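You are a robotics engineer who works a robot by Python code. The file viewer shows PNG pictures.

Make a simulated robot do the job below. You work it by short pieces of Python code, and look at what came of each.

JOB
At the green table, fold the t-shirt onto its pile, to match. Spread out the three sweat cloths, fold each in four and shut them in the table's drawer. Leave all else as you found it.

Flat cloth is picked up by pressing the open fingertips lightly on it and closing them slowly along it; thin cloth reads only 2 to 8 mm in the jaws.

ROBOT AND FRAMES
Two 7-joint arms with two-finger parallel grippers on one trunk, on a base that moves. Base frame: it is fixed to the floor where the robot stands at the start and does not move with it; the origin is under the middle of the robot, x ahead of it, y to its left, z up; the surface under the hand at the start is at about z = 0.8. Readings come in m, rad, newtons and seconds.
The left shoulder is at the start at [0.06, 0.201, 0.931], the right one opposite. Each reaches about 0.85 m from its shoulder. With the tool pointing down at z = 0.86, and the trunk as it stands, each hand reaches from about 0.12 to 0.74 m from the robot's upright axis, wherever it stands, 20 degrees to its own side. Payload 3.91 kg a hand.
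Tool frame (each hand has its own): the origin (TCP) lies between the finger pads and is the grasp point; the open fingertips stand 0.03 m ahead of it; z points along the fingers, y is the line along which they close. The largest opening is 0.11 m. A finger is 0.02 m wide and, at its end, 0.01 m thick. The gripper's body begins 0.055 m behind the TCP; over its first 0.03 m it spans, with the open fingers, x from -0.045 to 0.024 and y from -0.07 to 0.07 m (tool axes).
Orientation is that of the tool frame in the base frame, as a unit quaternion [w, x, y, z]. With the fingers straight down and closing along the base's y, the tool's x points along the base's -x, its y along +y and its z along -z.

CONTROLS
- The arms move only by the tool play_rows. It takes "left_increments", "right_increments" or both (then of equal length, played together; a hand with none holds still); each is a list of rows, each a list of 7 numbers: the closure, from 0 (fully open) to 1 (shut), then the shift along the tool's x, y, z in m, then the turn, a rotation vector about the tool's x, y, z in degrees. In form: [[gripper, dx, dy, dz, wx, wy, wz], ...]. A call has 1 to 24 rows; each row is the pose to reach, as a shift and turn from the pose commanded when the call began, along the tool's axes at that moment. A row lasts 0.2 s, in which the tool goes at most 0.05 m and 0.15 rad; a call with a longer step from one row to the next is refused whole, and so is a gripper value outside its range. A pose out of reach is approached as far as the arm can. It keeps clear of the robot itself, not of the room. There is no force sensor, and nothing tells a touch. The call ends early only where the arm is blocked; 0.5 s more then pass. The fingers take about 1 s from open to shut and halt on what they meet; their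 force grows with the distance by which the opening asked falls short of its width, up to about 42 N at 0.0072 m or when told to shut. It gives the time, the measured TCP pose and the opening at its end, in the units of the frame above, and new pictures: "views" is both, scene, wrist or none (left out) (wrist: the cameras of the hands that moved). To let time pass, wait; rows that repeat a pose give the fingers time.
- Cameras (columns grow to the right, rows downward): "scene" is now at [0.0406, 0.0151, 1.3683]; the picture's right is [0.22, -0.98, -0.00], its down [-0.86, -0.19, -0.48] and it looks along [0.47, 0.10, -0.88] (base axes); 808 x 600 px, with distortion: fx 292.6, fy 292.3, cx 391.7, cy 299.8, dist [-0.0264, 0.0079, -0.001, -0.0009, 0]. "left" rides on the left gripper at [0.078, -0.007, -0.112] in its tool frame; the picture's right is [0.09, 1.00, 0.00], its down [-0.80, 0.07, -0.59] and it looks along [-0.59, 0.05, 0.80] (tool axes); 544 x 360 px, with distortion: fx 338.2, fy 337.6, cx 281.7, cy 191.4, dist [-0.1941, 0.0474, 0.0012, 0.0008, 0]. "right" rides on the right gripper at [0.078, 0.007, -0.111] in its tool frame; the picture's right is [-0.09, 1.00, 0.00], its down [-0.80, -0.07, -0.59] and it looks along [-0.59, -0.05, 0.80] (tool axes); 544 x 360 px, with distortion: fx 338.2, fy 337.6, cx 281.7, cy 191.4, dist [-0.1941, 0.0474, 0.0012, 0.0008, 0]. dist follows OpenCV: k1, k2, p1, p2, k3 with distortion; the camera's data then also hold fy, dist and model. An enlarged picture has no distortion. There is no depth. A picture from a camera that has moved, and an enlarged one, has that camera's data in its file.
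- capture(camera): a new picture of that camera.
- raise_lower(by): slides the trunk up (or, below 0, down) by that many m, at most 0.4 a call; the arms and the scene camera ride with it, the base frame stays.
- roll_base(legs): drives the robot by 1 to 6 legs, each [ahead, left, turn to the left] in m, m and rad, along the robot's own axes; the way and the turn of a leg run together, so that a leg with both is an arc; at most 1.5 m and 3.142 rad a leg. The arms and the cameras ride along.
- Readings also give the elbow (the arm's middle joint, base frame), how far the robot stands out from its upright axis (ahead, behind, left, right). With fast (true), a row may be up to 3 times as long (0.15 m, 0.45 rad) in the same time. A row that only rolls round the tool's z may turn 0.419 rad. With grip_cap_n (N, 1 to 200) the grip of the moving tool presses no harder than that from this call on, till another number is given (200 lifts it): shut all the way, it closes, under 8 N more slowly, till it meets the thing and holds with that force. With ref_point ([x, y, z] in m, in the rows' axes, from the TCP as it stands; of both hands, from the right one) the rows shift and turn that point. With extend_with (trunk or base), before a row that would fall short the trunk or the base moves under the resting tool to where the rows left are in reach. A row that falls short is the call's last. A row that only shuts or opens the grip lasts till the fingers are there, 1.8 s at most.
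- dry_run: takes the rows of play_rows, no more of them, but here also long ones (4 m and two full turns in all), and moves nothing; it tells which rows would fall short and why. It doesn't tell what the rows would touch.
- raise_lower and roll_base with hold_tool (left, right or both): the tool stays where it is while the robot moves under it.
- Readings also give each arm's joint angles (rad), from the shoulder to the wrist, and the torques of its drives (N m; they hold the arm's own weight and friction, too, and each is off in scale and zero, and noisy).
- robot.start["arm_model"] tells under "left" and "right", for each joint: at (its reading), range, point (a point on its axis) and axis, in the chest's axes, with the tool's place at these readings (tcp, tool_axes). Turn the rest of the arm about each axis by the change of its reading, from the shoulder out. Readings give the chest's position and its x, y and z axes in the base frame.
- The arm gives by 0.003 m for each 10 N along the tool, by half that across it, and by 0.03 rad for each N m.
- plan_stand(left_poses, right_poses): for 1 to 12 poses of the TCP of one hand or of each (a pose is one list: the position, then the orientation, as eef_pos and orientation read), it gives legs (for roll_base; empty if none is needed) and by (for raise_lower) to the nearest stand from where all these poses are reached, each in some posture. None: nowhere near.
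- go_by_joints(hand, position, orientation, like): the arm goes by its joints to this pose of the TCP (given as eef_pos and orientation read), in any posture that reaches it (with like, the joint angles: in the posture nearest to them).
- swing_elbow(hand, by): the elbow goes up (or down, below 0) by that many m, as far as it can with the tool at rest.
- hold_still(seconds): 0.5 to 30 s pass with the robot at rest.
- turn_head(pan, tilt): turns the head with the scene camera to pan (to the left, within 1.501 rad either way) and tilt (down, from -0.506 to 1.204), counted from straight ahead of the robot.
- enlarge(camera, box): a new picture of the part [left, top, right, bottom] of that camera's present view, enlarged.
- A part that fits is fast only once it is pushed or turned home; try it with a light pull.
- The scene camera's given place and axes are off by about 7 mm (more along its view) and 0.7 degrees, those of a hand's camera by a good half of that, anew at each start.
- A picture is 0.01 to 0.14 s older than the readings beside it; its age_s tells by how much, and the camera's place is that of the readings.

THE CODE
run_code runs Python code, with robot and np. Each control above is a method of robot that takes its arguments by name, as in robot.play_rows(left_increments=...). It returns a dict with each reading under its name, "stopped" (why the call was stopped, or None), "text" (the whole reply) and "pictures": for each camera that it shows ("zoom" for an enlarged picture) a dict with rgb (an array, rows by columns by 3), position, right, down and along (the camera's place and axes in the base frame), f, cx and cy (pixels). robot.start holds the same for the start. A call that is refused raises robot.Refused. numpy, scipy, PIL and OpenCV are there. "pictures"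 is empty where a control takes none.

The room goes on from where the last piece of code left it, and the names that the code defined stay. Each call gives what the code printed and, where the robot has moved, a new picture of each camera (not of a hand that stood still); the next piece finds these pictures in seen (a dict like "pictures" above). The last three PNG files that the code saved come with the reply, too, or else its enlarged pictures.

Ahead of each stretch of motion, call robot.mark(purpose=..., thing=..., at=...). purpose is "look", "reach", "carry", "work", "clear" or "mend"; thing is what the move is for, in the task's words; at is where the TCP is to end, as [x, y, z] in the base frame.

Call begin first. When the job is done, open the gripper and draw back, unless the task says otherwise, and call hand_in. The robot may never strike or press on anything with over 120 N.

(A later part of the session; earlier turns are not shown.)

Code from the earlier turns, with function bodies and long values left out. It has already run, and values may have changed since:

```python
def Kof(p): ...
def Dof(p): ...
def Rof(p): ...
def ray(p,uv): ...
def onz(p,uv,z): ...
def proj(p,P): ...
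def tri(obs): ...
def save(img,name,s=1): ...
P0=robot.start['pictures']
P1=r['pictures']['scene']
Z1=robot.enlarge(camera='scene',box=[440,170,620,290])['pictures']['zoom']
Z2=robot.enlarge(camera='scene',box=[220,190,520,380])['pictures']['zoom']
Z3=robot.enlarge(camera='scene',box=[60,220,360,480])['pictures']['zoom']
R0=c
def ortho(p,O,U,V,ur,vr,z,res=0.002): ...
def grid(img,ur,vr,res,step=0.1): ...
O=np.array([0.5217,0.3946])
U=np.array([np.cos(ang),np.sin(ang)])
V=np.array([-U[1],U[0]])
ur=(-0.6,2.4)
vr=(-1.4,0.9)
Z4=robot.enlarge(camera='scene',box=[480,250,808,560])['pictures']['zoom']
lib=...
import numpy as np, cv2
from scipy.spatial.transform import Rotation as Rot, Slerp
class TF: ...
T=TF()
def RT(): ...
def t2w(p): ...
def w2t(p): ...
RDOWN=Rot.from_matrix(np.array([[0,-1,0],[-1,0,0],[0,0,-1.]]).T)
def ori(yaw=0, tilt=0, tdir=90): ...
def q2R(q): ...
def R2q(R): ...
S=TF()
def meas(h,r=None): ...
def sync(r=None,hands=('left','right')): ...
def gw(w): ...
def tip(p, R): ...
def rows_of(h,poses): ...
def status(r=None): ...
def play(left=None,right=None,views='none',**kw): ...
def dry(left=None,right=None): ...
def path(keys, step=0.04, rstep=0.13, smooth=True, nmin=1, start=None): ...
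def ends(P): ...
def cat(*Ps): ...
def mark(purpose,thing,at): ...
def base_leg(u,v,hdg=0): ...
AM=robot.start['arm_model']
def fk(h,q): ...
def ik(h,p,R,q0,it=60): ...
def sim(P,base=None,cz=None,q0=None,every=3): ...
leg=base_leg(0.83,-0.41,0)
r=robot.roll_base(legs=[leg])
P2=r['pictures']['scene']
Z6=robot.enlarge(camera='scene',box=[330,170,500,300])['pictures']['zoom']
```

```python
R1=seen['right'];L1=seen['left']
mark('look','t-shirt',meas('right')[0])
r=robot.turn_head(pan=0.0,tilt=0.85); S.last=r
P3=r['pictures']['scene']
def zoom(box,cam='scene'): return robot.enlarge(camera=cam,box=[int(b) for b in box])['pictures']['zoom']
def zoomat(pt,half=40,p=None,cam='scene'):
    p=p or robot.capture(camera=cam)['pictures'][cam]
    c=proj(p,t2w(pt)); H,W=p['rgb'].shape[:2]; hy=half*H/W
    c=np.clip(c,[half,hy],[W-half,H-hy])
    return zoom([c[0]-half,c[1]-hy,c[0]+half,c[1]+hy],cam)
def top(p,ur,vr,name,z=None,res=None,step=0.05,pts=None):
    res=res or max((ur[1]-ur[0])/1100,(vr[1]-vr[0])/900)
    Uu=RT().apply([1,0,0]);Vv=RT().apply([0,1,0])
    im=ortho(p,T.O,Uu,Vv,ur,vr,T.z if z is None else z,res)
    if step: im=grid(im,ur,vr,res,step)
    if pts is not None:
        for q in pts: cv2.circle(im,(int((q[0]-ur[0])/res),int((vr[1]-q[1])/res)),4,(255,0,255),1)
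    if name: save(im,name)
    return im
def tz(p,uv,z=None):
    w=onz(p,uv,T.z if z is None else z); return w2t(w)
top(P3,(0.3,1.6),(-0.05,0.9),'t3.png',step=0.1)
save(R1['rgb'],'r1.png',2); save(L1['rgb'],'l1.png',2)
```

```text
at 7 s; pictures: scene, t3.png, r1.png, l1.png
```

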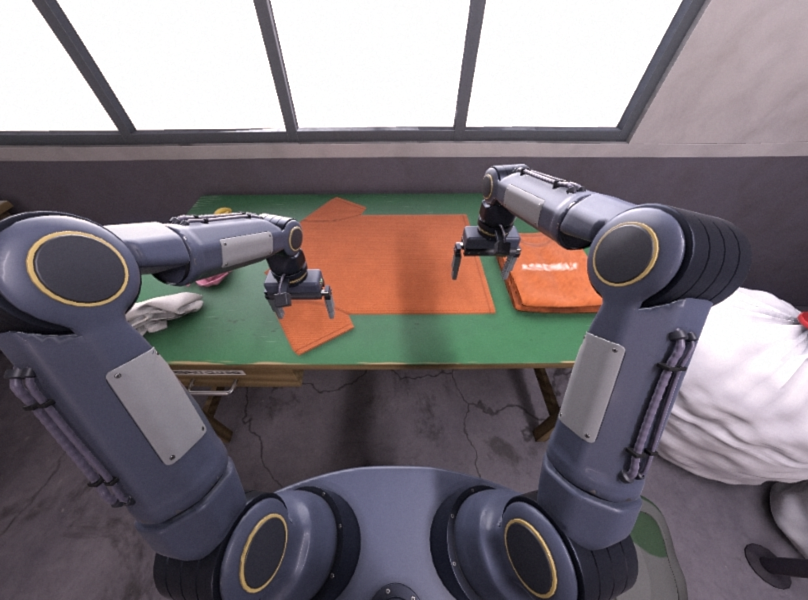

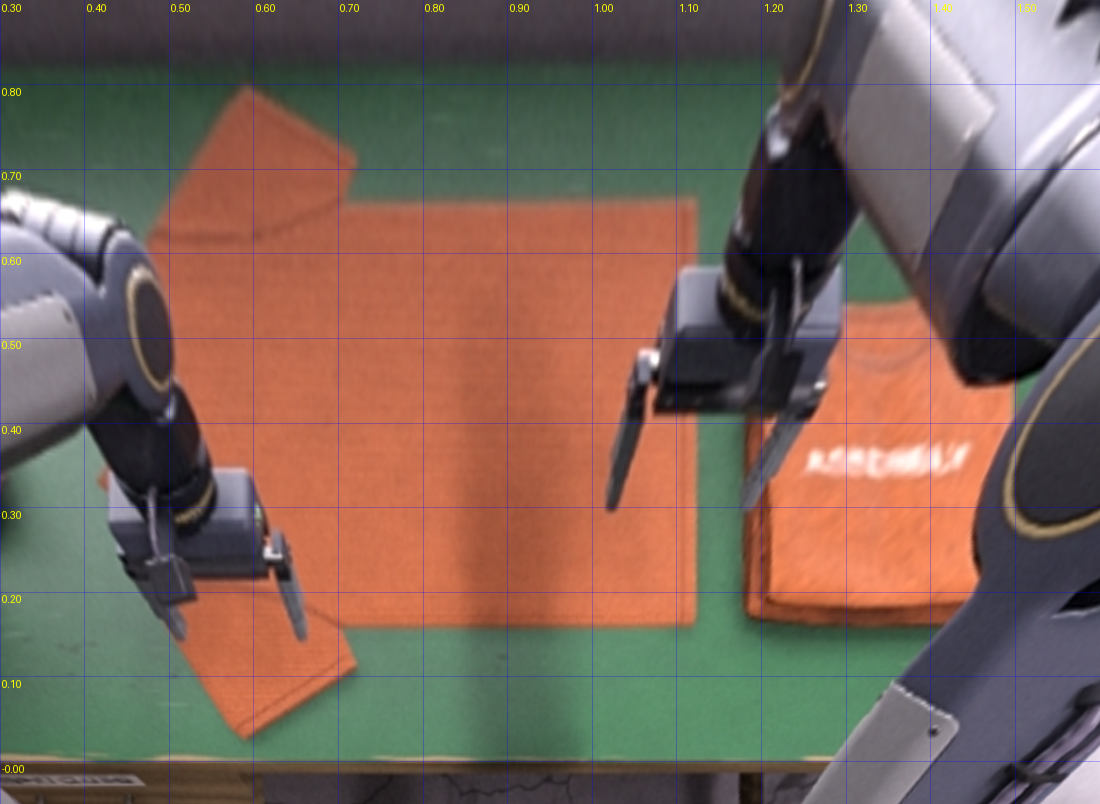

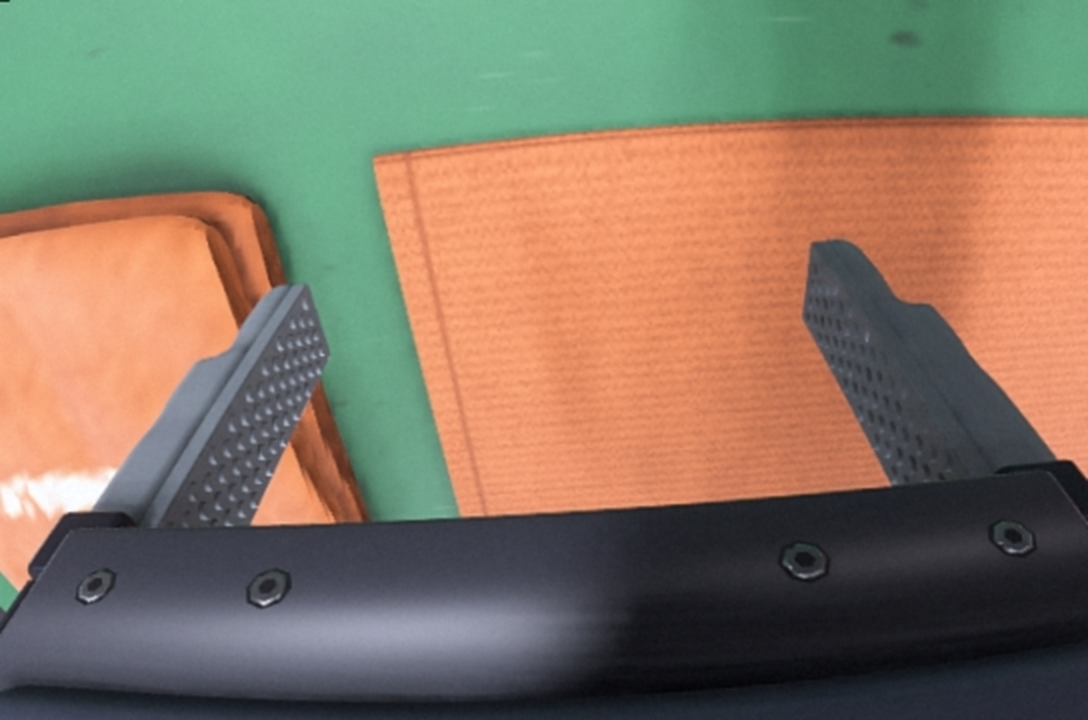

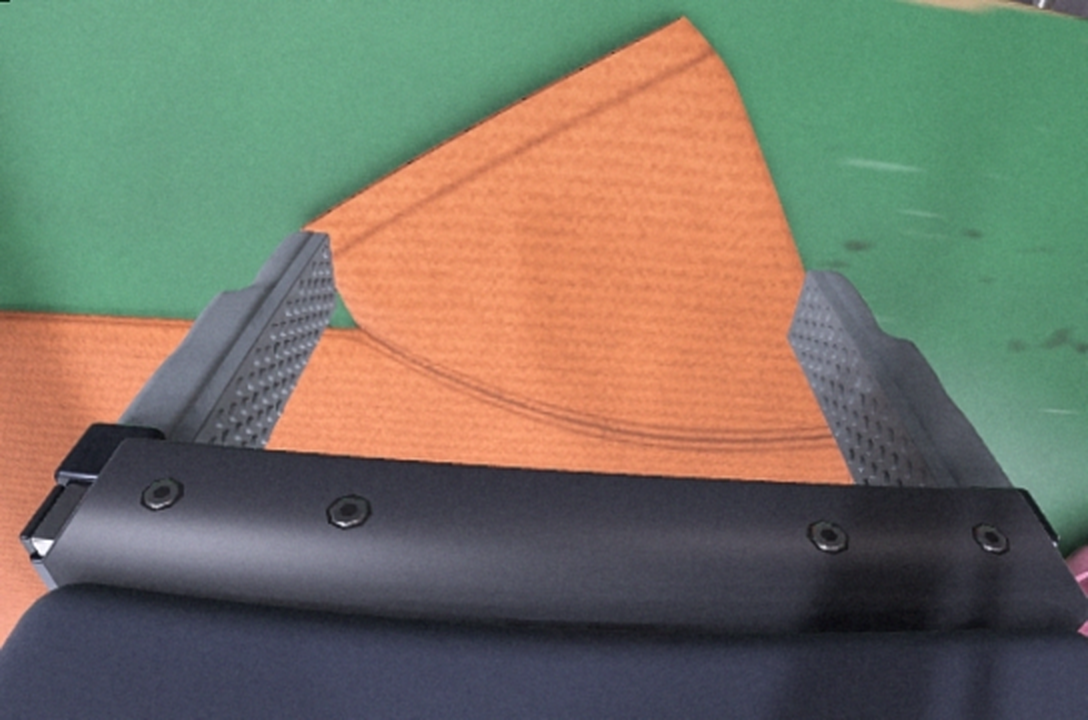

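```python
Z7=zoom([250,270,385,370]); Z8=zoom([440,225,610,335]); Z9=zoom([200,0,380,120],'left')
```

```text
at 7 s; pictures: 017_zoom.png, 018_zoom.png, 019_zoom.png
```

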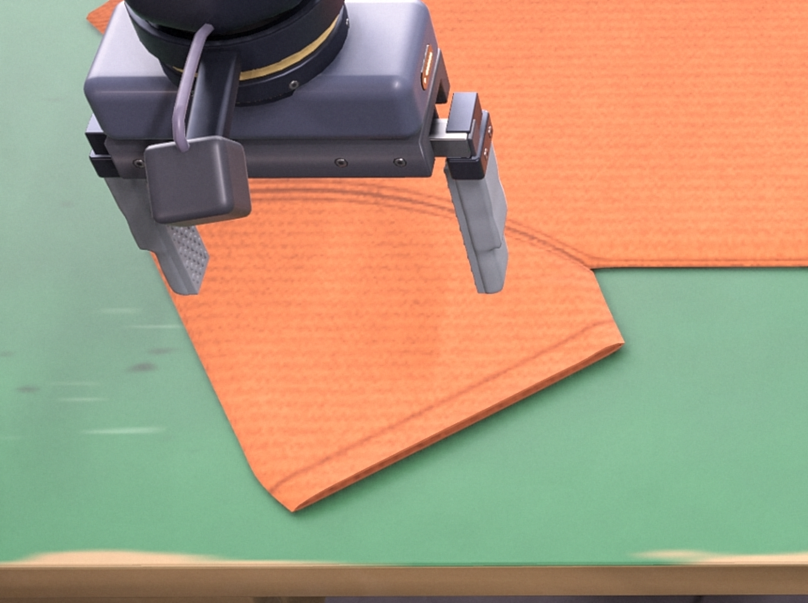

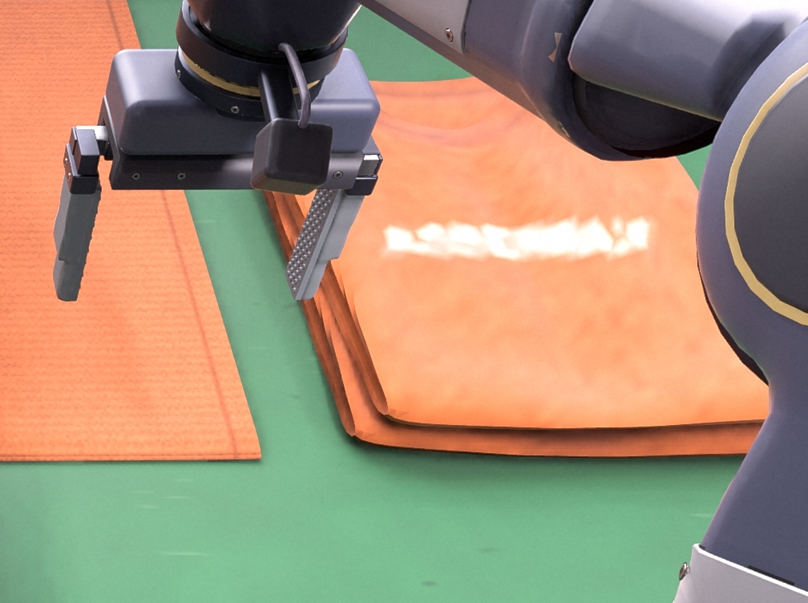

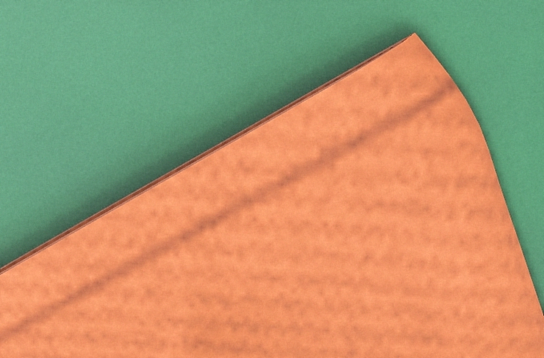

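```python
from scipy.optimize import least_squares
CAL={'scene':np.zeros(6),'left':np.zeros(6),'right':np.zeros(6)}
def cal(p,cam,c=None):
    c=CAL[cam] if c is None else c
    if p.get('cal'): p=p['raw']
    q=dict(p); R=Rof(p); u_,s_,vt=np.linalg.svd(R); R=u_@vt
    q['position']=np.array(p['position'])+R.T@c[:3]
    Rn=Rot.from_rotvec(c[3:]).as_matrix()@R
    q['right'],q['down'],q['along']=Rn; q['cal']=True; q['raw']=p
    return q
def toolpt(h,r,pt): return np.array(r[h+'_eef_pos'])+q2R(r[h+'_orientation']).apply(pt)
rS=robot.start; r3=S.last
OBS={
 'sleevetip':[(Z2,'scene',(332,513),2),(Z7,'scene',(293,512),2),(L1,'left',(342.3,8.3),0.7),(P2,'scene',(152,482),1.5)],
 'sleevelow':[(Z2,'scene',(439,394),2),(Z7,'scene',(625,344),2),(L1,'left',(151.5,115.3),1.5),(P2,'scene',(213.5,407),1.5)],
 'armpit':[(Z2,'scene',(407,368),2),(Z7,'scene',(594,269),2),(L1,'left',(177.5,163.5),1),(R0,'right',(88,14.5),1)],
 'hem':[(Z2,'scene',(746,265),2),(Z1,'scene',(255,485),2),(Z8,'scene',(261,459),2),(R1,'right',(186.7,78.7),0.7),(P2,'scene',(347,316),1.5)],
 'neck':[(Z2,'scene',(90,336),2),(Z7,'scene',(87,18),2),(Z3,'scene',(507,179),2),(P0['scene'],'scene',(483,188),1.5)],
 'shoulder':[(Z2,'scene',(167,410),3),(R0,'right',(424,121),1.5)],
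 'pile_nl_top':[(Z1,'scene',(340,415),4),(Z8,'scene',(389,414),4),(R1,'right',(103,111),2),(Z6,'scene',(178,594),5)],
 'pile_nl_bot':[(Z1,'scene',(313,443),4),(Z8,'scene',(354,436),4),(R1,'right',(128,101),2)],
 'table_fr':[(P1,'scene',(638,266),1.5),(Z6,'scene',(742,530),3),(Z4,'scene',(472,31),2)],
 'table_fl':[(P1,'scene',(19,488),1.5),(P0['scene'],'scene',(289,216),1.5)],
}
FIX=[(Z7,'scene',(186,293),toolpt('left',r3,[0.01,0.06,0.03]),3),(Z7,'scene',(488,293),toolpt('left',r3,[0.01,-0.06,0.03]),3),
     (Z8,'scene',(67,300),toolpt('right',r3,[0.01,0.06,0.03]),3),(Z8,'scene',(305,299),toolpt('right',r3,[0.01,-0.06,0.03]),3),
     (Z2,'scene',(198,359),toolpt('right',rS,[0.01,0.06,0.03]),3),(Z2,'scene',(319,302),toolpt('right',rS,[0.01,-0.06,0.03]),3),
     (Z3,'scene',(326,450),toolpt('left',rS,[0.01,-0.06,0.03]),4),
     (L1,'left',(164,117),toolpt('left',r3,[0.01,-0.055,0.03]),3),(L1,'left',(403,136),toolpt('left',r3,[0.01,0.055,0.03]),3),
     (R1,'right',(153,142.5),toolpt('right',r3,[0.01,-0.055,0.03]),3),(R1,'right',(406,121),toolpt('right',r3,[0.01,0.055,0.03]),3)]
def bundle(OBS,FIX,zfix={}):
    names=list(OBS); X0=[tri([(p,uv) for p,c,uv,s in OBS[n]])[0] for n in names]
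    cams=['scene','left','right']
    def res(x,verb=False):
        C={c:x[6*i:6*i+6] for i,c in enumerate(cams)}; out=[]
        for c in cams:
            k=1 if c=='scene' else 0.6
            out+=list(C[c]/(k*np.array([0.004,0.004,0.007,0.008,0.008,0.008])))
        for i,n in enumerate(names):
            X=x[18+3*i:21+3*i]
            es=[(proj(cal(p,c,C[c]),X)-uv)/s for p,c,uv,s in OBS[n]]
            for e in es: out+=list(e)
            if n in zfix: out.append((X[2]-zfix[n][0])/zfix[n][1])
            if verb: print(n,w2t(X),np.round(es,1).tolist())
        for p,c,uv,X,s in FIX:
            e=(proj(cal(p,c,C[c]),X)-uv)/s; out+=list(e)
            if verb: print('fix',c,np.round(e*s,1))
        return np.array(out)
    x0=np.r_[np.zeros(18),np.ravel(X0)]
    sol=least_squares(res,x0,x_scale=0.01,loss='soft_l1'); res(sol.x,True)
    for i,c in enumerate(cams): CAL[c]=sol.x[6*i:6*i+6]; print(c,CAL[c][:3]*1000,np.degrees(CAL[c][3:]))
bundle(OBS,FIX)
```

```text
sleevetip [0.5828 0.0227 0.8014] [[-0.7, -0.4], [-0.9, 0.2], [-0.3, -0.0], [1.4, -0.5]]
sleevelow [0.7167 0.1113 0.7986] [[-0.2, 0.1], [0.1, -0.1], [-0.1, -0.0], [-0.2, 0.3]]
armpit [0.6989 0.1545 0.7993] [[-0.4, 0.3], [0.5, -0.2], [0.1, 0.3], [0.1, -0.3]]
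hem [1.1134 0.156  0.7986] [[-0.1, -0.9], [-0.6, -0.2], [0.4, 0.2], [0.1, -0.1], [1.5, 0.7]]
neck [0.4094 0.3258 0.8007] [[-0.1, -0.2], [0.0, 0.1], [0.1, 0.0], [-0.0, -0.2]]
shoulder [0.4694 0.1927 0.8009] [[-0.1, -0.1], [-0.0, -0.0]]
pile_nl_top [1.1805 0.1628 0.8329] [[0.0, 0.4], [-0.1, -0.1], [-0.1, -0.1], [-0.1, -0.5]]
pile_nl_bot [1.1672 0.1649 0.8108] [[0.1, 0.4], [-0.2, -0.3], [-0.2, 0.0]]
table_fr [1.56   0.0045 0.7889] [[0.8, 0.1], [-0.1, -0.1], [-0.4, 0.1]]
table_fl [-0.0339  0.0175  0.7703] [[-0.0, -0.0], [0.0, 0.1]]
fix scene [-0.1  0.7]
fix scene [-0.6 -0.3]
fix scene [3.3 1.3]
fix scene [-0.6  0.4]
fix scene [ 3.4 -0.1]
fix scene [ 1.7 -0.6]
fix scene [-0.6  1.2]
fix left [ 2.1 -0.4]
fix left [ 0.5 -0.1]
fix right [2.8 0.7]
fix right [-2.6  1.2]
scene [-2.1146  2.7068  4.9206] [ 0.2038  0.3244 -0.1173]
left [-0.7746  0.8019  3.822 ] [0.0983 0.063  0.1347]
right [ 1.5862 -2.2555  9.5874] [-0.1489 -0.0241 -0.1556]
at 7 s; pictures: none, as the robot has not moved
```

```python
T.z=0.799
Za=zoom([280,185,480,235]); 
top(cal(Z1,'scene'),(1.1,1.55),(0.1,0.58),'pile.png',z=0.836,step=0.05)
top(cal(Za,'scene'),(0.4,1.2),(0.55,0.85),'far.png',step=0.05)
top(cal(P0['scene'],'scene'),(0.35,0.85),(0.0,0.85),'neck.png',step=0.05)
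```

```text
at 7 s; pictures: pile.png, far.png, neck.png
```

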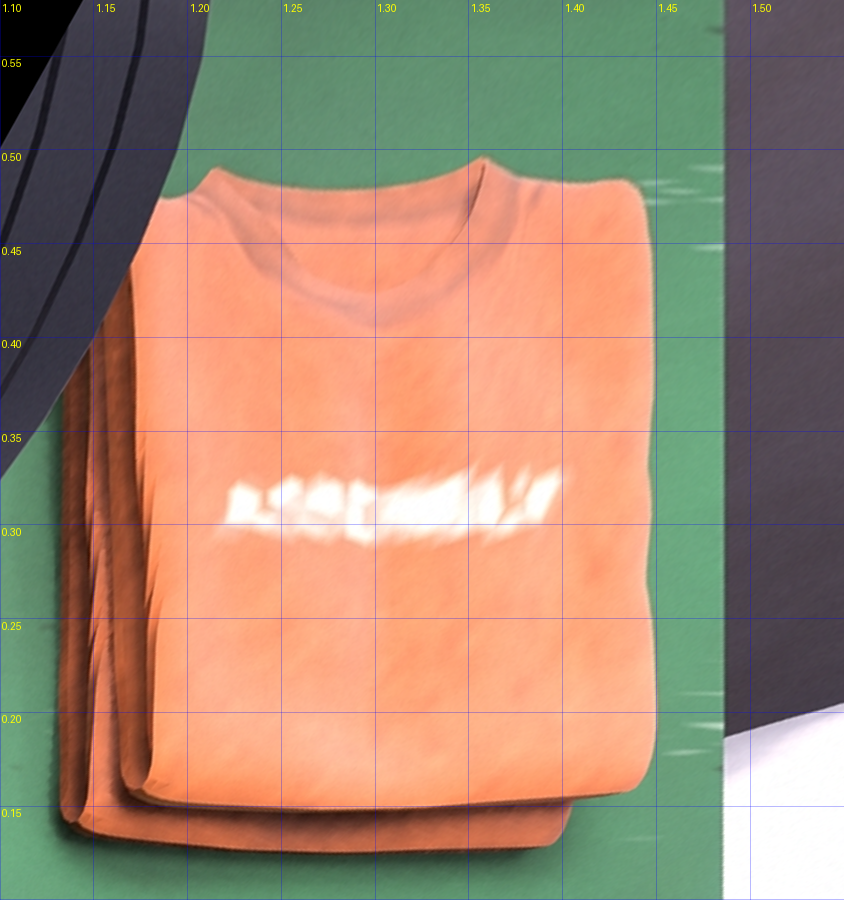

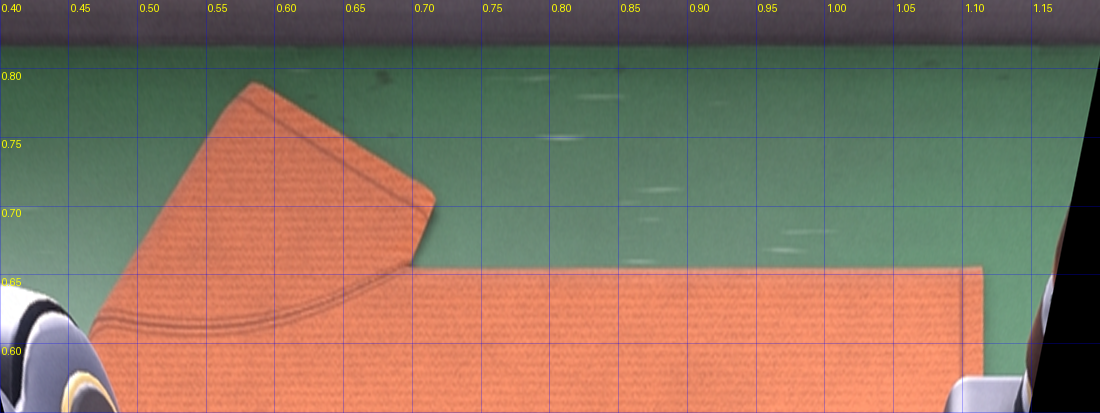

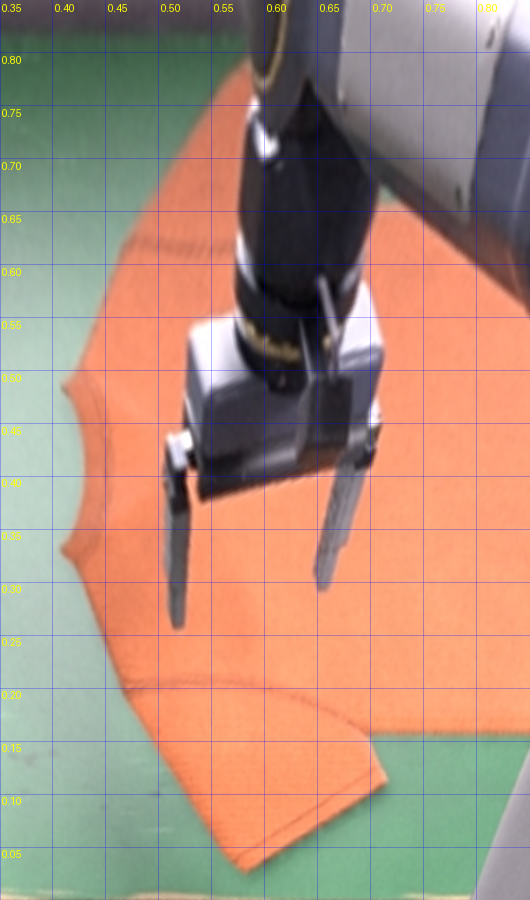

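```python
ZT=0.796
RL=ori(-90);RR=ori(90)
gs=np.array([0.590,0.058]);gh=np.array([1.090,0.184])
P=path({'left':[(tip([gs[0],gs[1],ZT+0.03],RL),RL,gw(0.04))],'right':[(tip([gh[0],gh[1],ZT+0.03],RR),RR,gw(0.04))]},rstep=0.14)
print(len(P['left'])); q=sim(P,every=20)
def K(u,v,h,yaw,tilt=0,tdir=90,g=1.0):
    R=ori(yaw,tilt,tdir); return (tip([u,v,ZT+h],R),R,g)
F=path({'left':[K(0.59,-0.16,0.04,-90,10,-90),K(0.59,0.02,0.16,-90,15,-90),K(0.59,0.21,0.02,-90,20,-90)],'right':[K(1.09,-0.035,0.02,90,10,-90),K(1.09,0.02,0.06,90,20,-90),K(1.09,0.085,0.02,90,35,-90)]},start=ends(P))
sim(F,q0=q); dry(**cat(P,F))
```

```text
12
left 0 [0.614 0.074 0.922] [-0.09  0.52 -0.02  1.63 -0.39  1.06  0.15] elbow [ 0.54 -0.19  1.28] 
left 11 [0.59  0.058 0.856] [ 0.21  0.59  0.24  1.75 -0.62  0.92 -1.16] elbow [ 0.49 -0.17  1.25] 
right 0 [1.037 0.154 0.97 ] [-0.18  0.69 -0.14  1.2  -0.27  1.3   0.02] elbow [ 1.08 -0.14  1.26] 
right 11 [1.09  0.184 0.856] [ 0.14  0.88  0.13  1.15 -0.5   1.14 -1.41] elbow [ 1.14 -0.1   1.19] 
left 0 [0.59  0.019 0.856] [ 0.22  0.52  0.24  1.88 -0.63  0.87 -1.14] elbow [ 0.49 -0.19  1.26] 
left 3 [ 0.59  -0.095  0.858] [ 0.25  0.3   0.24  2.24 -0.6   0.8  -1.11] elbow [ 0.49 -0.26  1.3 ] 
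left 6 [ 0.59  -0.123  0.897] [ 0.26  0.19  0.28  2.22 -0.46  1.02 -1.21] elbow [ 0.5  -0.29  1.31] 
left 9 [ 0.59  -0.029  0.965] [ 0.19  0.33  0.31  1.78 -0.42  1.37 -1.26] elbow [ 0.5  -0.25  1.29] 
left 12 [0.59  0.081 0.974] [ 0.13  0.65  0.3   1.27 -0.47  1.6  -1.31] elbow [ 0.51 -0.15  1.25] 
left 15 [0.59  0.173 0.905] [ 0.09  1.04  0.25  0.77 -0.53  1.72 -1.41] elbow [ 0.54 -0.06  1.15] 
left 17 [0.59  0.22  0.844] [ 0.06  1.4   0.22  0.21 -0.57  1.88 -1.56] elbow [ 0.59 -0.02  1.05] 
right 0 [1.09  0.15  0.853] [ 0.15  0.8   0.13  1.31 -0.5   1.08 -1.38] elbow [ 1.14 -0.11  1.21] 
right 3 [1.09  0.038 0.847] [ 0.18  0.58  0.11  1.75 -0.52  0.94 -1.31] elbow [ 1.16 -0.17  1.25] 
right 6 [ 1.09  -0.02   0.855] [ 0.19  0.52  0.11  1.85 -0.48  1.04 -1.32] elbow [ 1.16 -0.19  1.27] 
right 9 [1.09  0.011 0.878] [ 0.17  0.58  0.12  1.67 -0.44  1.24 -1.35] elbow [ 1.15 -0.17  1.26] 
right 12 [1.09  0.049 0.881] [ 0.15  0.74  0.12  1.41 -0.42  1.46 -1.39] elbow [ 1.14 -0.13  1.23] 
right 15 [1.09  0.084 0.86 ] [ 0.14  0.94  0.1   1.13 -0.41  1.64 -1.44] elbow [ 1.13 -0.08  1.18] 
right 17 [1.09  0.102 0.841] [ 0.14  1.07  0.09  0.95 -0.41  1.74 -1.47] elbow [ 1.12 -0.06  1.14] 
every row is in reach
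at 7 s; pictures: scene
```

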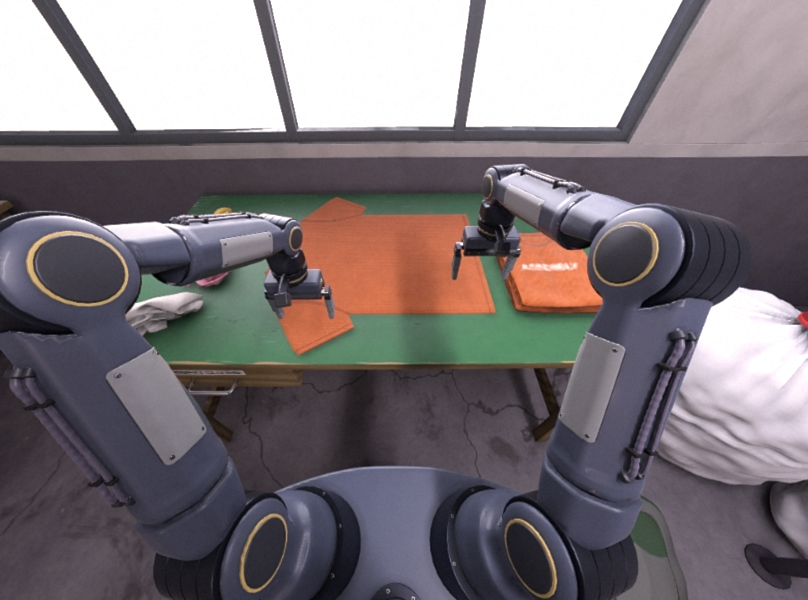

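```python
mark('reach','t-shirt: near sleeve and hem corner',[gs[0],gs[1],ZT+0.03])
P=path({'left':[K(gs[0],gs[1],0.015,-90,g=gw(0.04))],'right':[K(gh[0],gh[1],0.015,90,g=gw(0.04))]},rstep=0.14)
r=play(**P,views='wrist'); status()
def show_contact(h,p=None,name=None,z=None):
    p=p or robot.capture(camera=h)['pictures'][h]; pc=cal(p,h); im=cv2.resize(p['rgb'],None,fx=2,fy=2,interpolation=cv2.INTER_CUBIC)
    c,R=meas(h); w=S.last[h+'_opening']
    for s in (-1,1):
        q=np.array([c+R.apply([x,s*(w/2+y),0.03]) for x,y in ((-.01,0),(.01,0),(.01,.01),(-.01,.01))]); q[:,2]=T.z if z is None else z
        cv2.polylines(im,[np.int32(proj(pc,t2w(q))*2+0.5)],True,(0,0,255),1)
    if name: save(im,name)
    return p
L2=show_contact('left',name='l.png');R2=show_contact('right',name='r.png')
```

```text
left tcp [0.5902 0.0569 0.842 ] err mm [ 0.2 -1.1  1. ] deg 0.2 open 0.04 q [ 0.2   0.61  0.22  1.78 -0.64  0.87 -1.14] tau [-4.78, -14.7, 2.81, -6.28, 0.09, 0.17]
right tcp [1.0899 0.1827 0.842 ] err mm [-0.1 -1.3  1. ] deg 0.2 open 0.04 q [ 0.15  0.88  0.13  1.19 -0.51  1.1  -1.4 ] tau [-6.13, -17.44, 3.23, -4.96, -0.02, -0.08]
base uv [ 0.826  -0.4123] hdg -0.1 chest z 1.0007 t 10.3 stopped None
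at 10 s; pictures: scene, right, left, l.png, r.png
```

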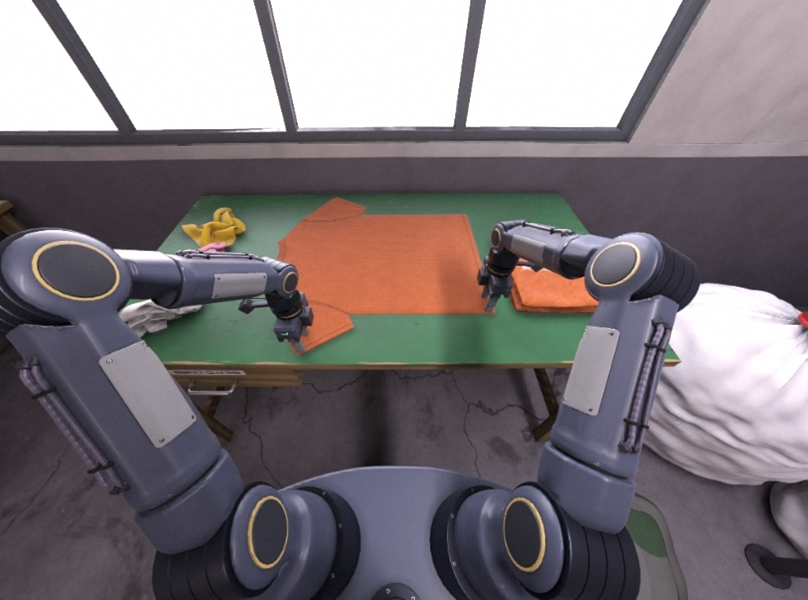

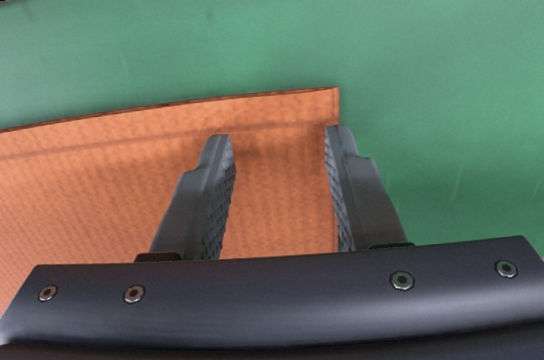

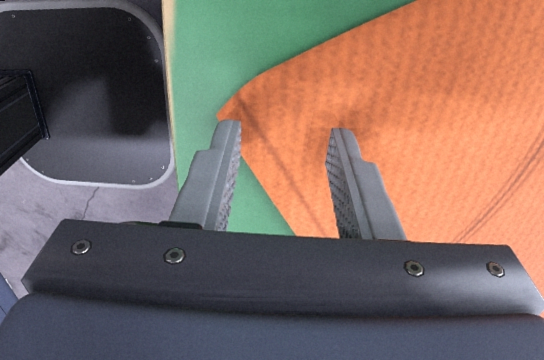

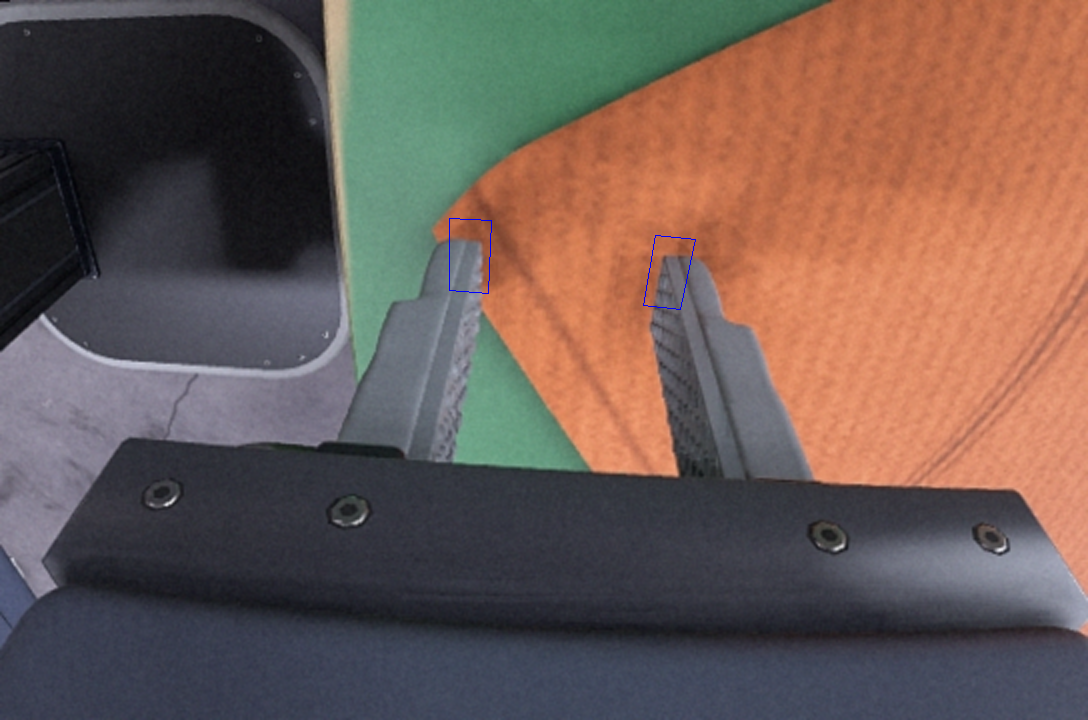

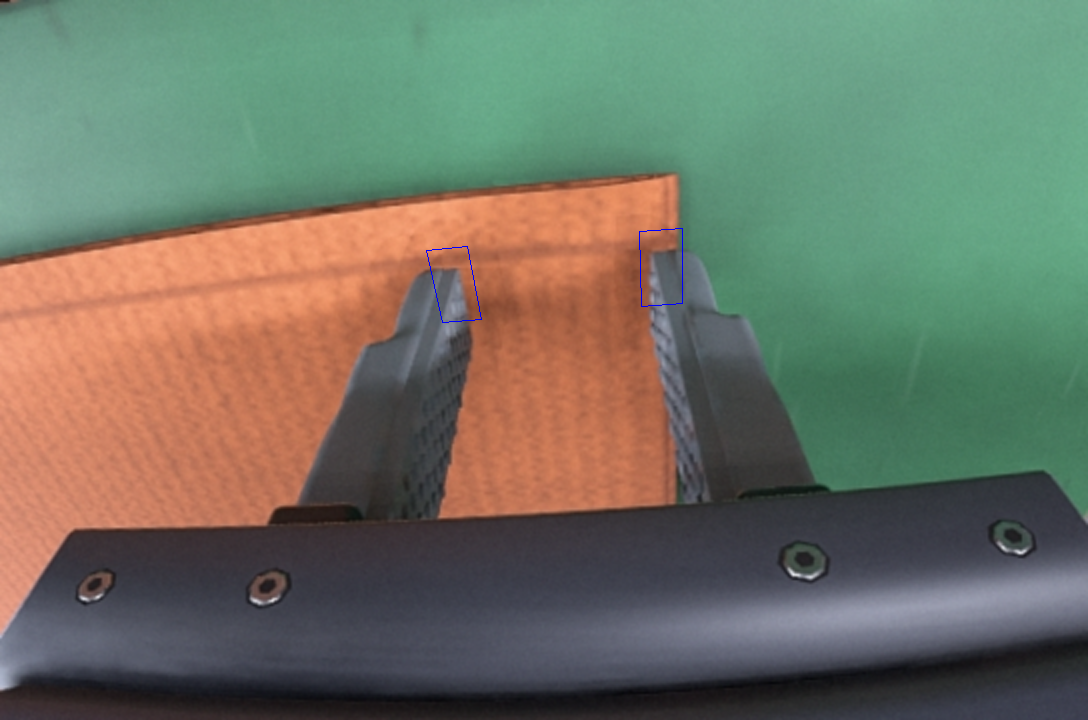

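```python
def force(h,r0,r1):
    q=r1[h+'_joint angles']; x,Rx,pts,axs=fk(h,q); J=np.cross(axs,x+0.03*Rx[:,2]-pts)
    dt=np.array(r1[h+'_joint torques'])-np.array(r0[h+'_joint torques'])
    w=np.array([1,1,1,1,3,3,3.])
    return np.linalg.lstsq(J*w[:,None],-dt*w,rcond=None)[0]
r0=S.last
gs=np.array([0.588,0.059]);gh=np.array([1.092,0.186])
mark('reach','t-shirt: near sleeve and hem corner',[gs[0],gs[1],ZT+0.03])
P=path({'left':[K(gs[0],gs[1],-0.001,-90,g=gw(0.04))],'right':[K(gh[0],gh[1],-0.001,90,g=gw(0.04))]},nmin=3)
r=play(**P); status(); print(force('left',r0,r),force('right',r0,r))
```

```text
left tcp [0.5888 0.0582 0.8322] err mm [ 0.8 -0.8  7.2] deg 0.2 open 0.04 q [ 0.21  0.63  0.21  1.77 -0.65  0.85 -1.14] tau [-1.87, -8.17, 0.22, -4.21, -0.27, -0.11]
right tcp [1.091  0.1848 0.8314] err mm [-1.  -1.2  6.4] deg 0.3 open 0.0398 q [ 0.16  0.91  0.13  1.18 -0.51  1.08 -1.41] tau [-2.85, -11.31, 0.85, -3.12, -0.32, -0.39]
base uv [ 0.826  -0.4123] hdg -0.1 chest z 1.0013 t 11.2 stopped None
[-2.1346 -1.2034 18.1285] [-1.8663  1.7366 13.181 ]
at 11 s; pictures: scene, right, left
```

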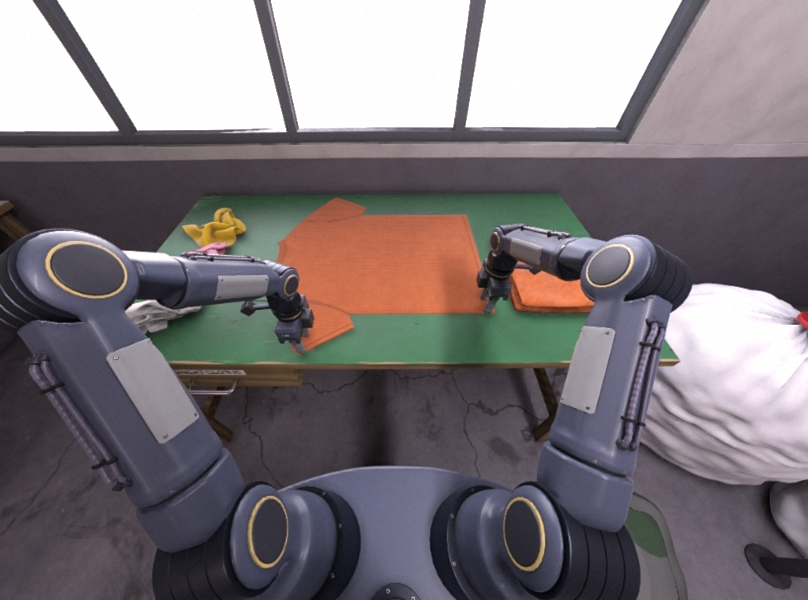

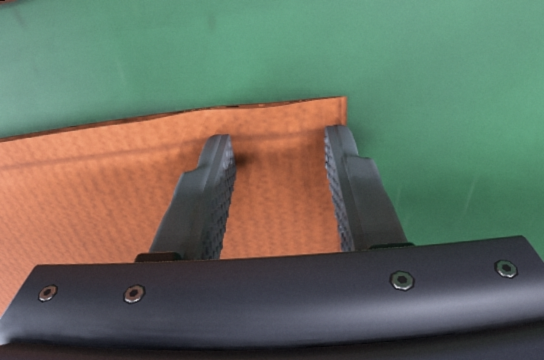

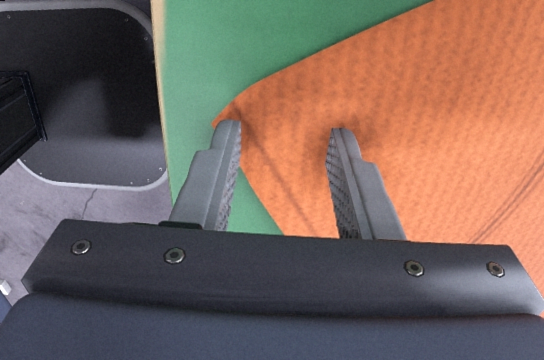

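```python
ZT=0.800; T.z=0.803
ws=np.linspace(0.04,0,9)[1:]
P={'left':[K(gs[0],gs[1],-0.0015,-90,g=gw(w)) for w in ws],'right':[K(gh[0],gh[1],-0.0015,90,g=gw(w)) for w in ws]}
for h in P: P[h]+= [P[h][-1]]*1
r=play(**P); status(); print(force('left',r0,r),force('right',r0,r))
Zl=zoom([180,60,400,210],'left');Zr=zoom([180,60,400,210],'right')
```

```text
left tcp [0.5883 0.0586 0.8325] err mm [ 0.3 -0.4  4. ] deg 0.5 open 0.005 q [ 0.21  0.63  0.21  1.78 -0.66  0.84 -1.14] tau [-3.56, -10.99, 1.59, -4.15, 0.09, 0.18]
right tcp [1.0916 0.1858 0.8317] err mm [-0.4 -0.2  3.2] deg 0.2 open 0.0054 q [ 0.16  0.91  0.13  1.17 -0.51  1.09 -1.41] tau [-4.63, -14.45, 2.04, -4.07, -0.12, -0.3]
base uv [ 0.826  -0.4123] hdg -0.1 chest z 1.0008 t 19.2 stopped None
[0.1492 0.2271 9.6628] [-1.1115  0.6985  6.4922]
at 19 s; pictures: scene, right, left, 030_zoom.png, 031_zoom.png
```

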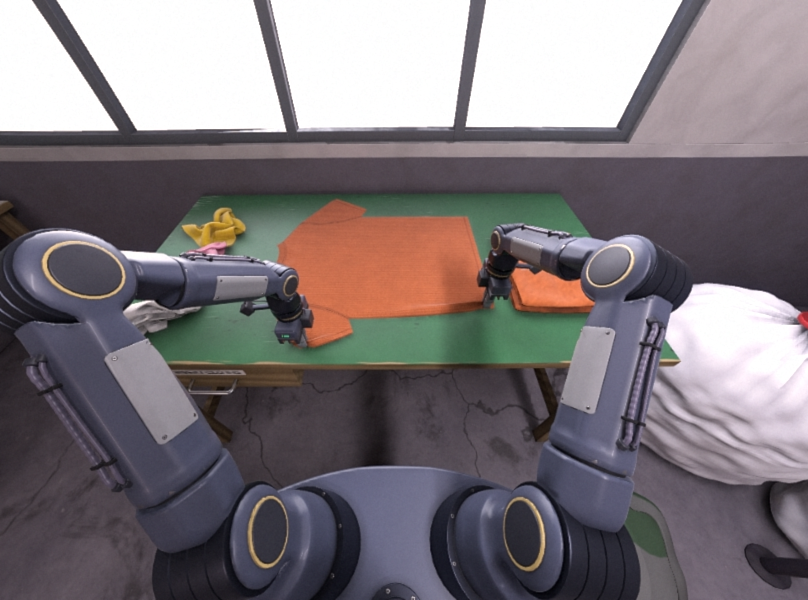

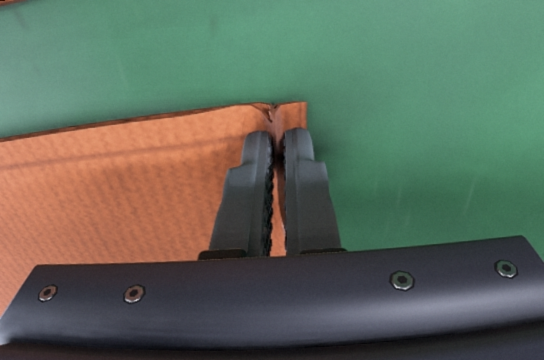

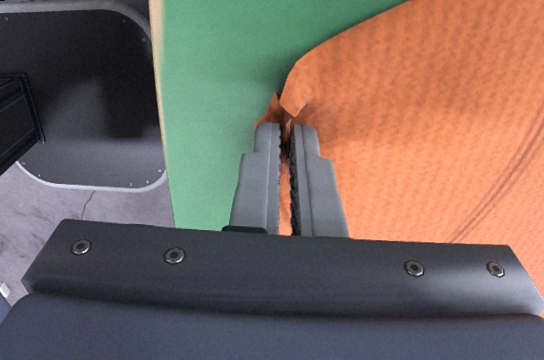

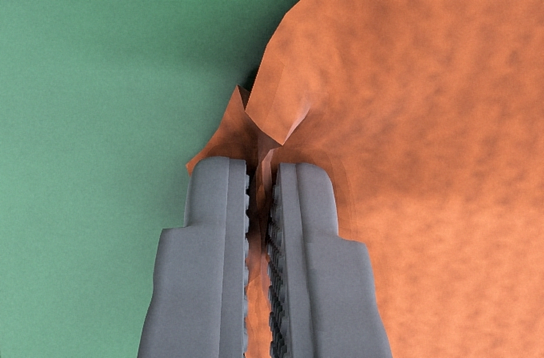

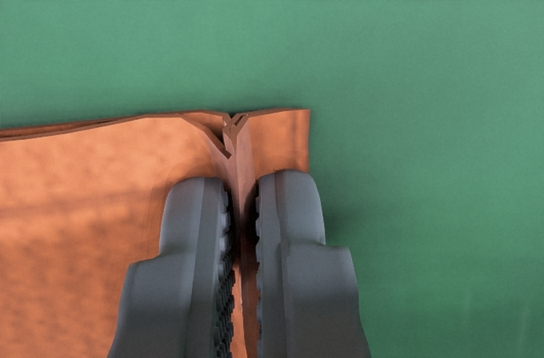

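```python
mark('work','t-shirt: draw it closer',[0.588,-0.165,0.86])
P=path({'left':[K(0.588,0.035,0.012,-90,0,-90),K(0.588,-0.165,0.03,-90,10,-90)],'right':[K(1.092,0.162,0.010,90,0,-90),K(1.092,-0.038,0.016,90,10,-90)]},step=0.022)
r=play(**P); status()
def snap(cam='scene'): return cal(robot.capture(camera=cam)['pictures'][cam],cam)
def ztop(ur,vr,name,z=None,step=0.05,pts=None,res=None):
    p=snap(); zz=T.z if z is None else z
    c=proj(p,t2w([[u,v,zz] for u in np.linspace(*ur,5) for v in np.linspace(*vr,5)]))
    lo=np.clip(c.min(0)-3,0,[807,599]);hi=np.clip(c.max(0)+3,1,[808,600])
    z_=cal(zoom([lo[0],lo[1],hi[0],hi[1]]),'scene'); top(z_,ur,vr,name,z=z,step=step,pts=pts,res=res); return z_
Zb=ztop((0.35,1.2),(-0.2,0.62),'t.png')
```

```text
left tcp [ 0.5877 -0.1608  0.8606] err mm [-0.3 -1.   1.1] deg 0.1 open 0.0048 q [ 0.26  0.18  0.23  2.4  -0.55  0.82 -1.15] tau [-2.17, -7.22, 1.46, -5.44, 0.19, 0.54]
right tcp [ 1.0913 -0.0343  0.8463] err mm [-0.7 -1.6  0.8] deg 0.2 open 0.0053 q [ 0.21  0.46  0.1   1.96 -0.51  0.93 -1.3 ] tau [-3.51, -10.8, 2.16, -3.21, 0.14, 0.28]
base uv [ 0.826  -0.4123] hdg -0.1 chest z 1.0007 t 21.9 stopped None
at 22 s; pictures: scene, right, left, t.png
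```

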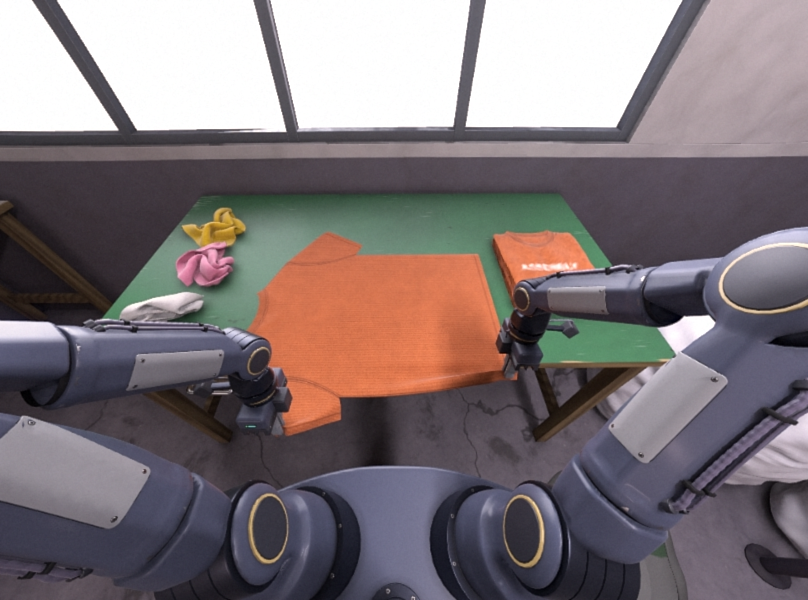

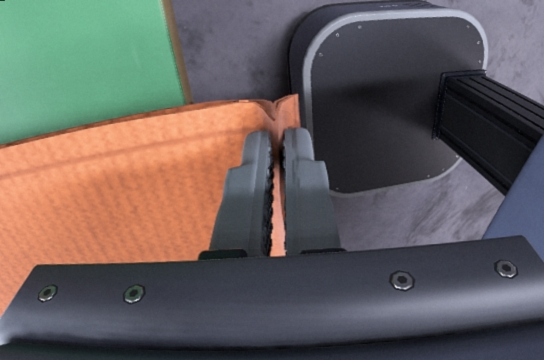

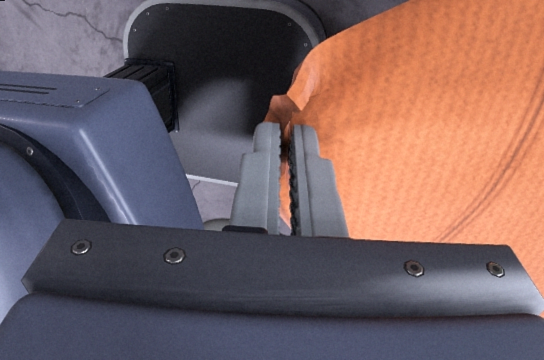

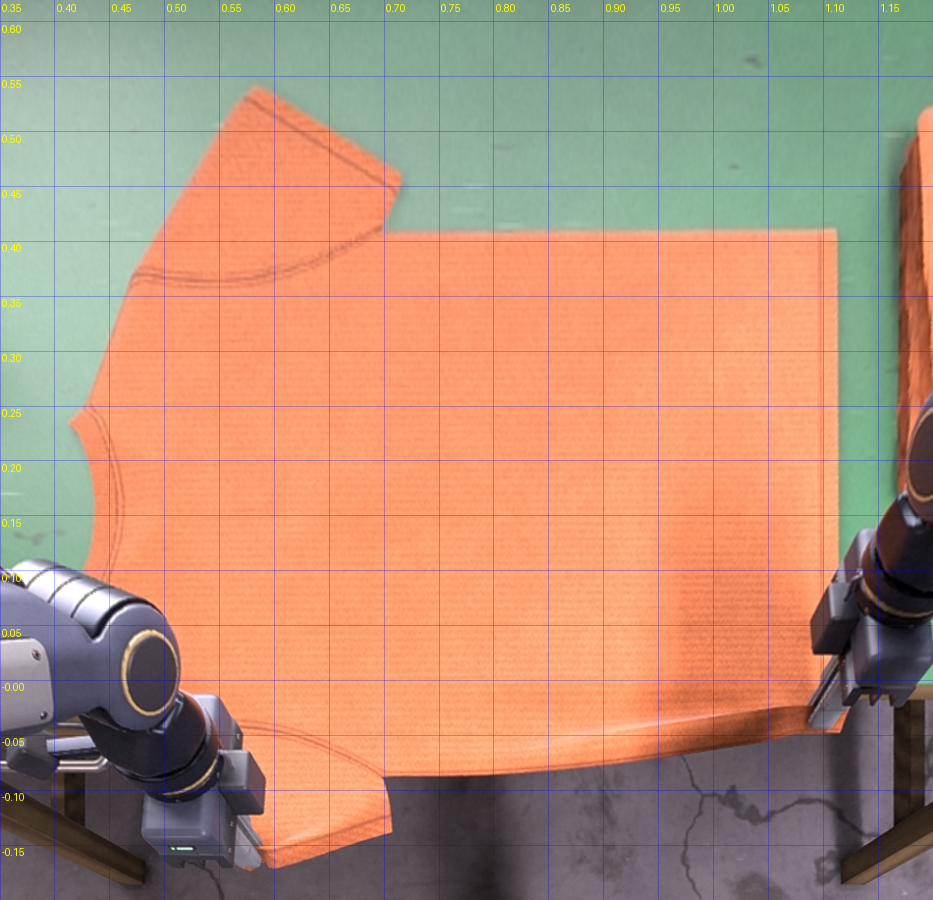

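```python
vf=0.023
def arc(u,r,phi,yaw,tilt,s=1,vf=None,h0=0.006,tdir=None):
    a=np.radians(phi); return K(u,vf-s*r*np.cos(a),h0+r*np.sin(a),yaw,tilt,-90*s)
ph=[30,60,90,120,140]; tl=[8,6,10,18,22]
P=path({'left':[arc(0.588,r_,p_,-90,t_,vf=vf) for p_,t_,r_ in zip(ph,tl,[0.184,0.176,0.172,0.174,0.178])],
        'right':[arc(1.092,r_,p_,90,t_,vf=vf) for p_,t_,r_ in zip(ph,tl,[0.060,0.057,0.056,0.056,0.057])]},step=0.028)
print(len(P['left']))
mark('work','t-shirt: fold the near side in',[0.588,0.21,0.85])
r=play(**P); status()
Zc=zoom([230,220,570,400])
```

```text
15
left tcp [0.5884 0.1697 0.9491] err mm [ 0.4 -0.9  0.9] deg 0.3 open 0.0047 q [ 0.06  1.02  0.26  0.68 -0.52  1.88 -1.43] tau [-6.32, -19.85, 2.07, -7.74, 0.11, 0.53]
right tcp [1.0916 0.0768 0.871 ] err mm [-0.4 -1.1  0.5] deg 0.3 open 0.0052 q [ 0.15  0.78  0.11  1.33 -0.43  1.44 -1.4 ] tau [-5.51, -15.91, 2.62, -4.27, -0.05, 0.23]
base uv [ 0.8259 -0.4122] hdg -0.1 chest z 1.0005 t 25.7 stopped None
at 26 s; pictures: scene, right, left, 038_zoom.png
```

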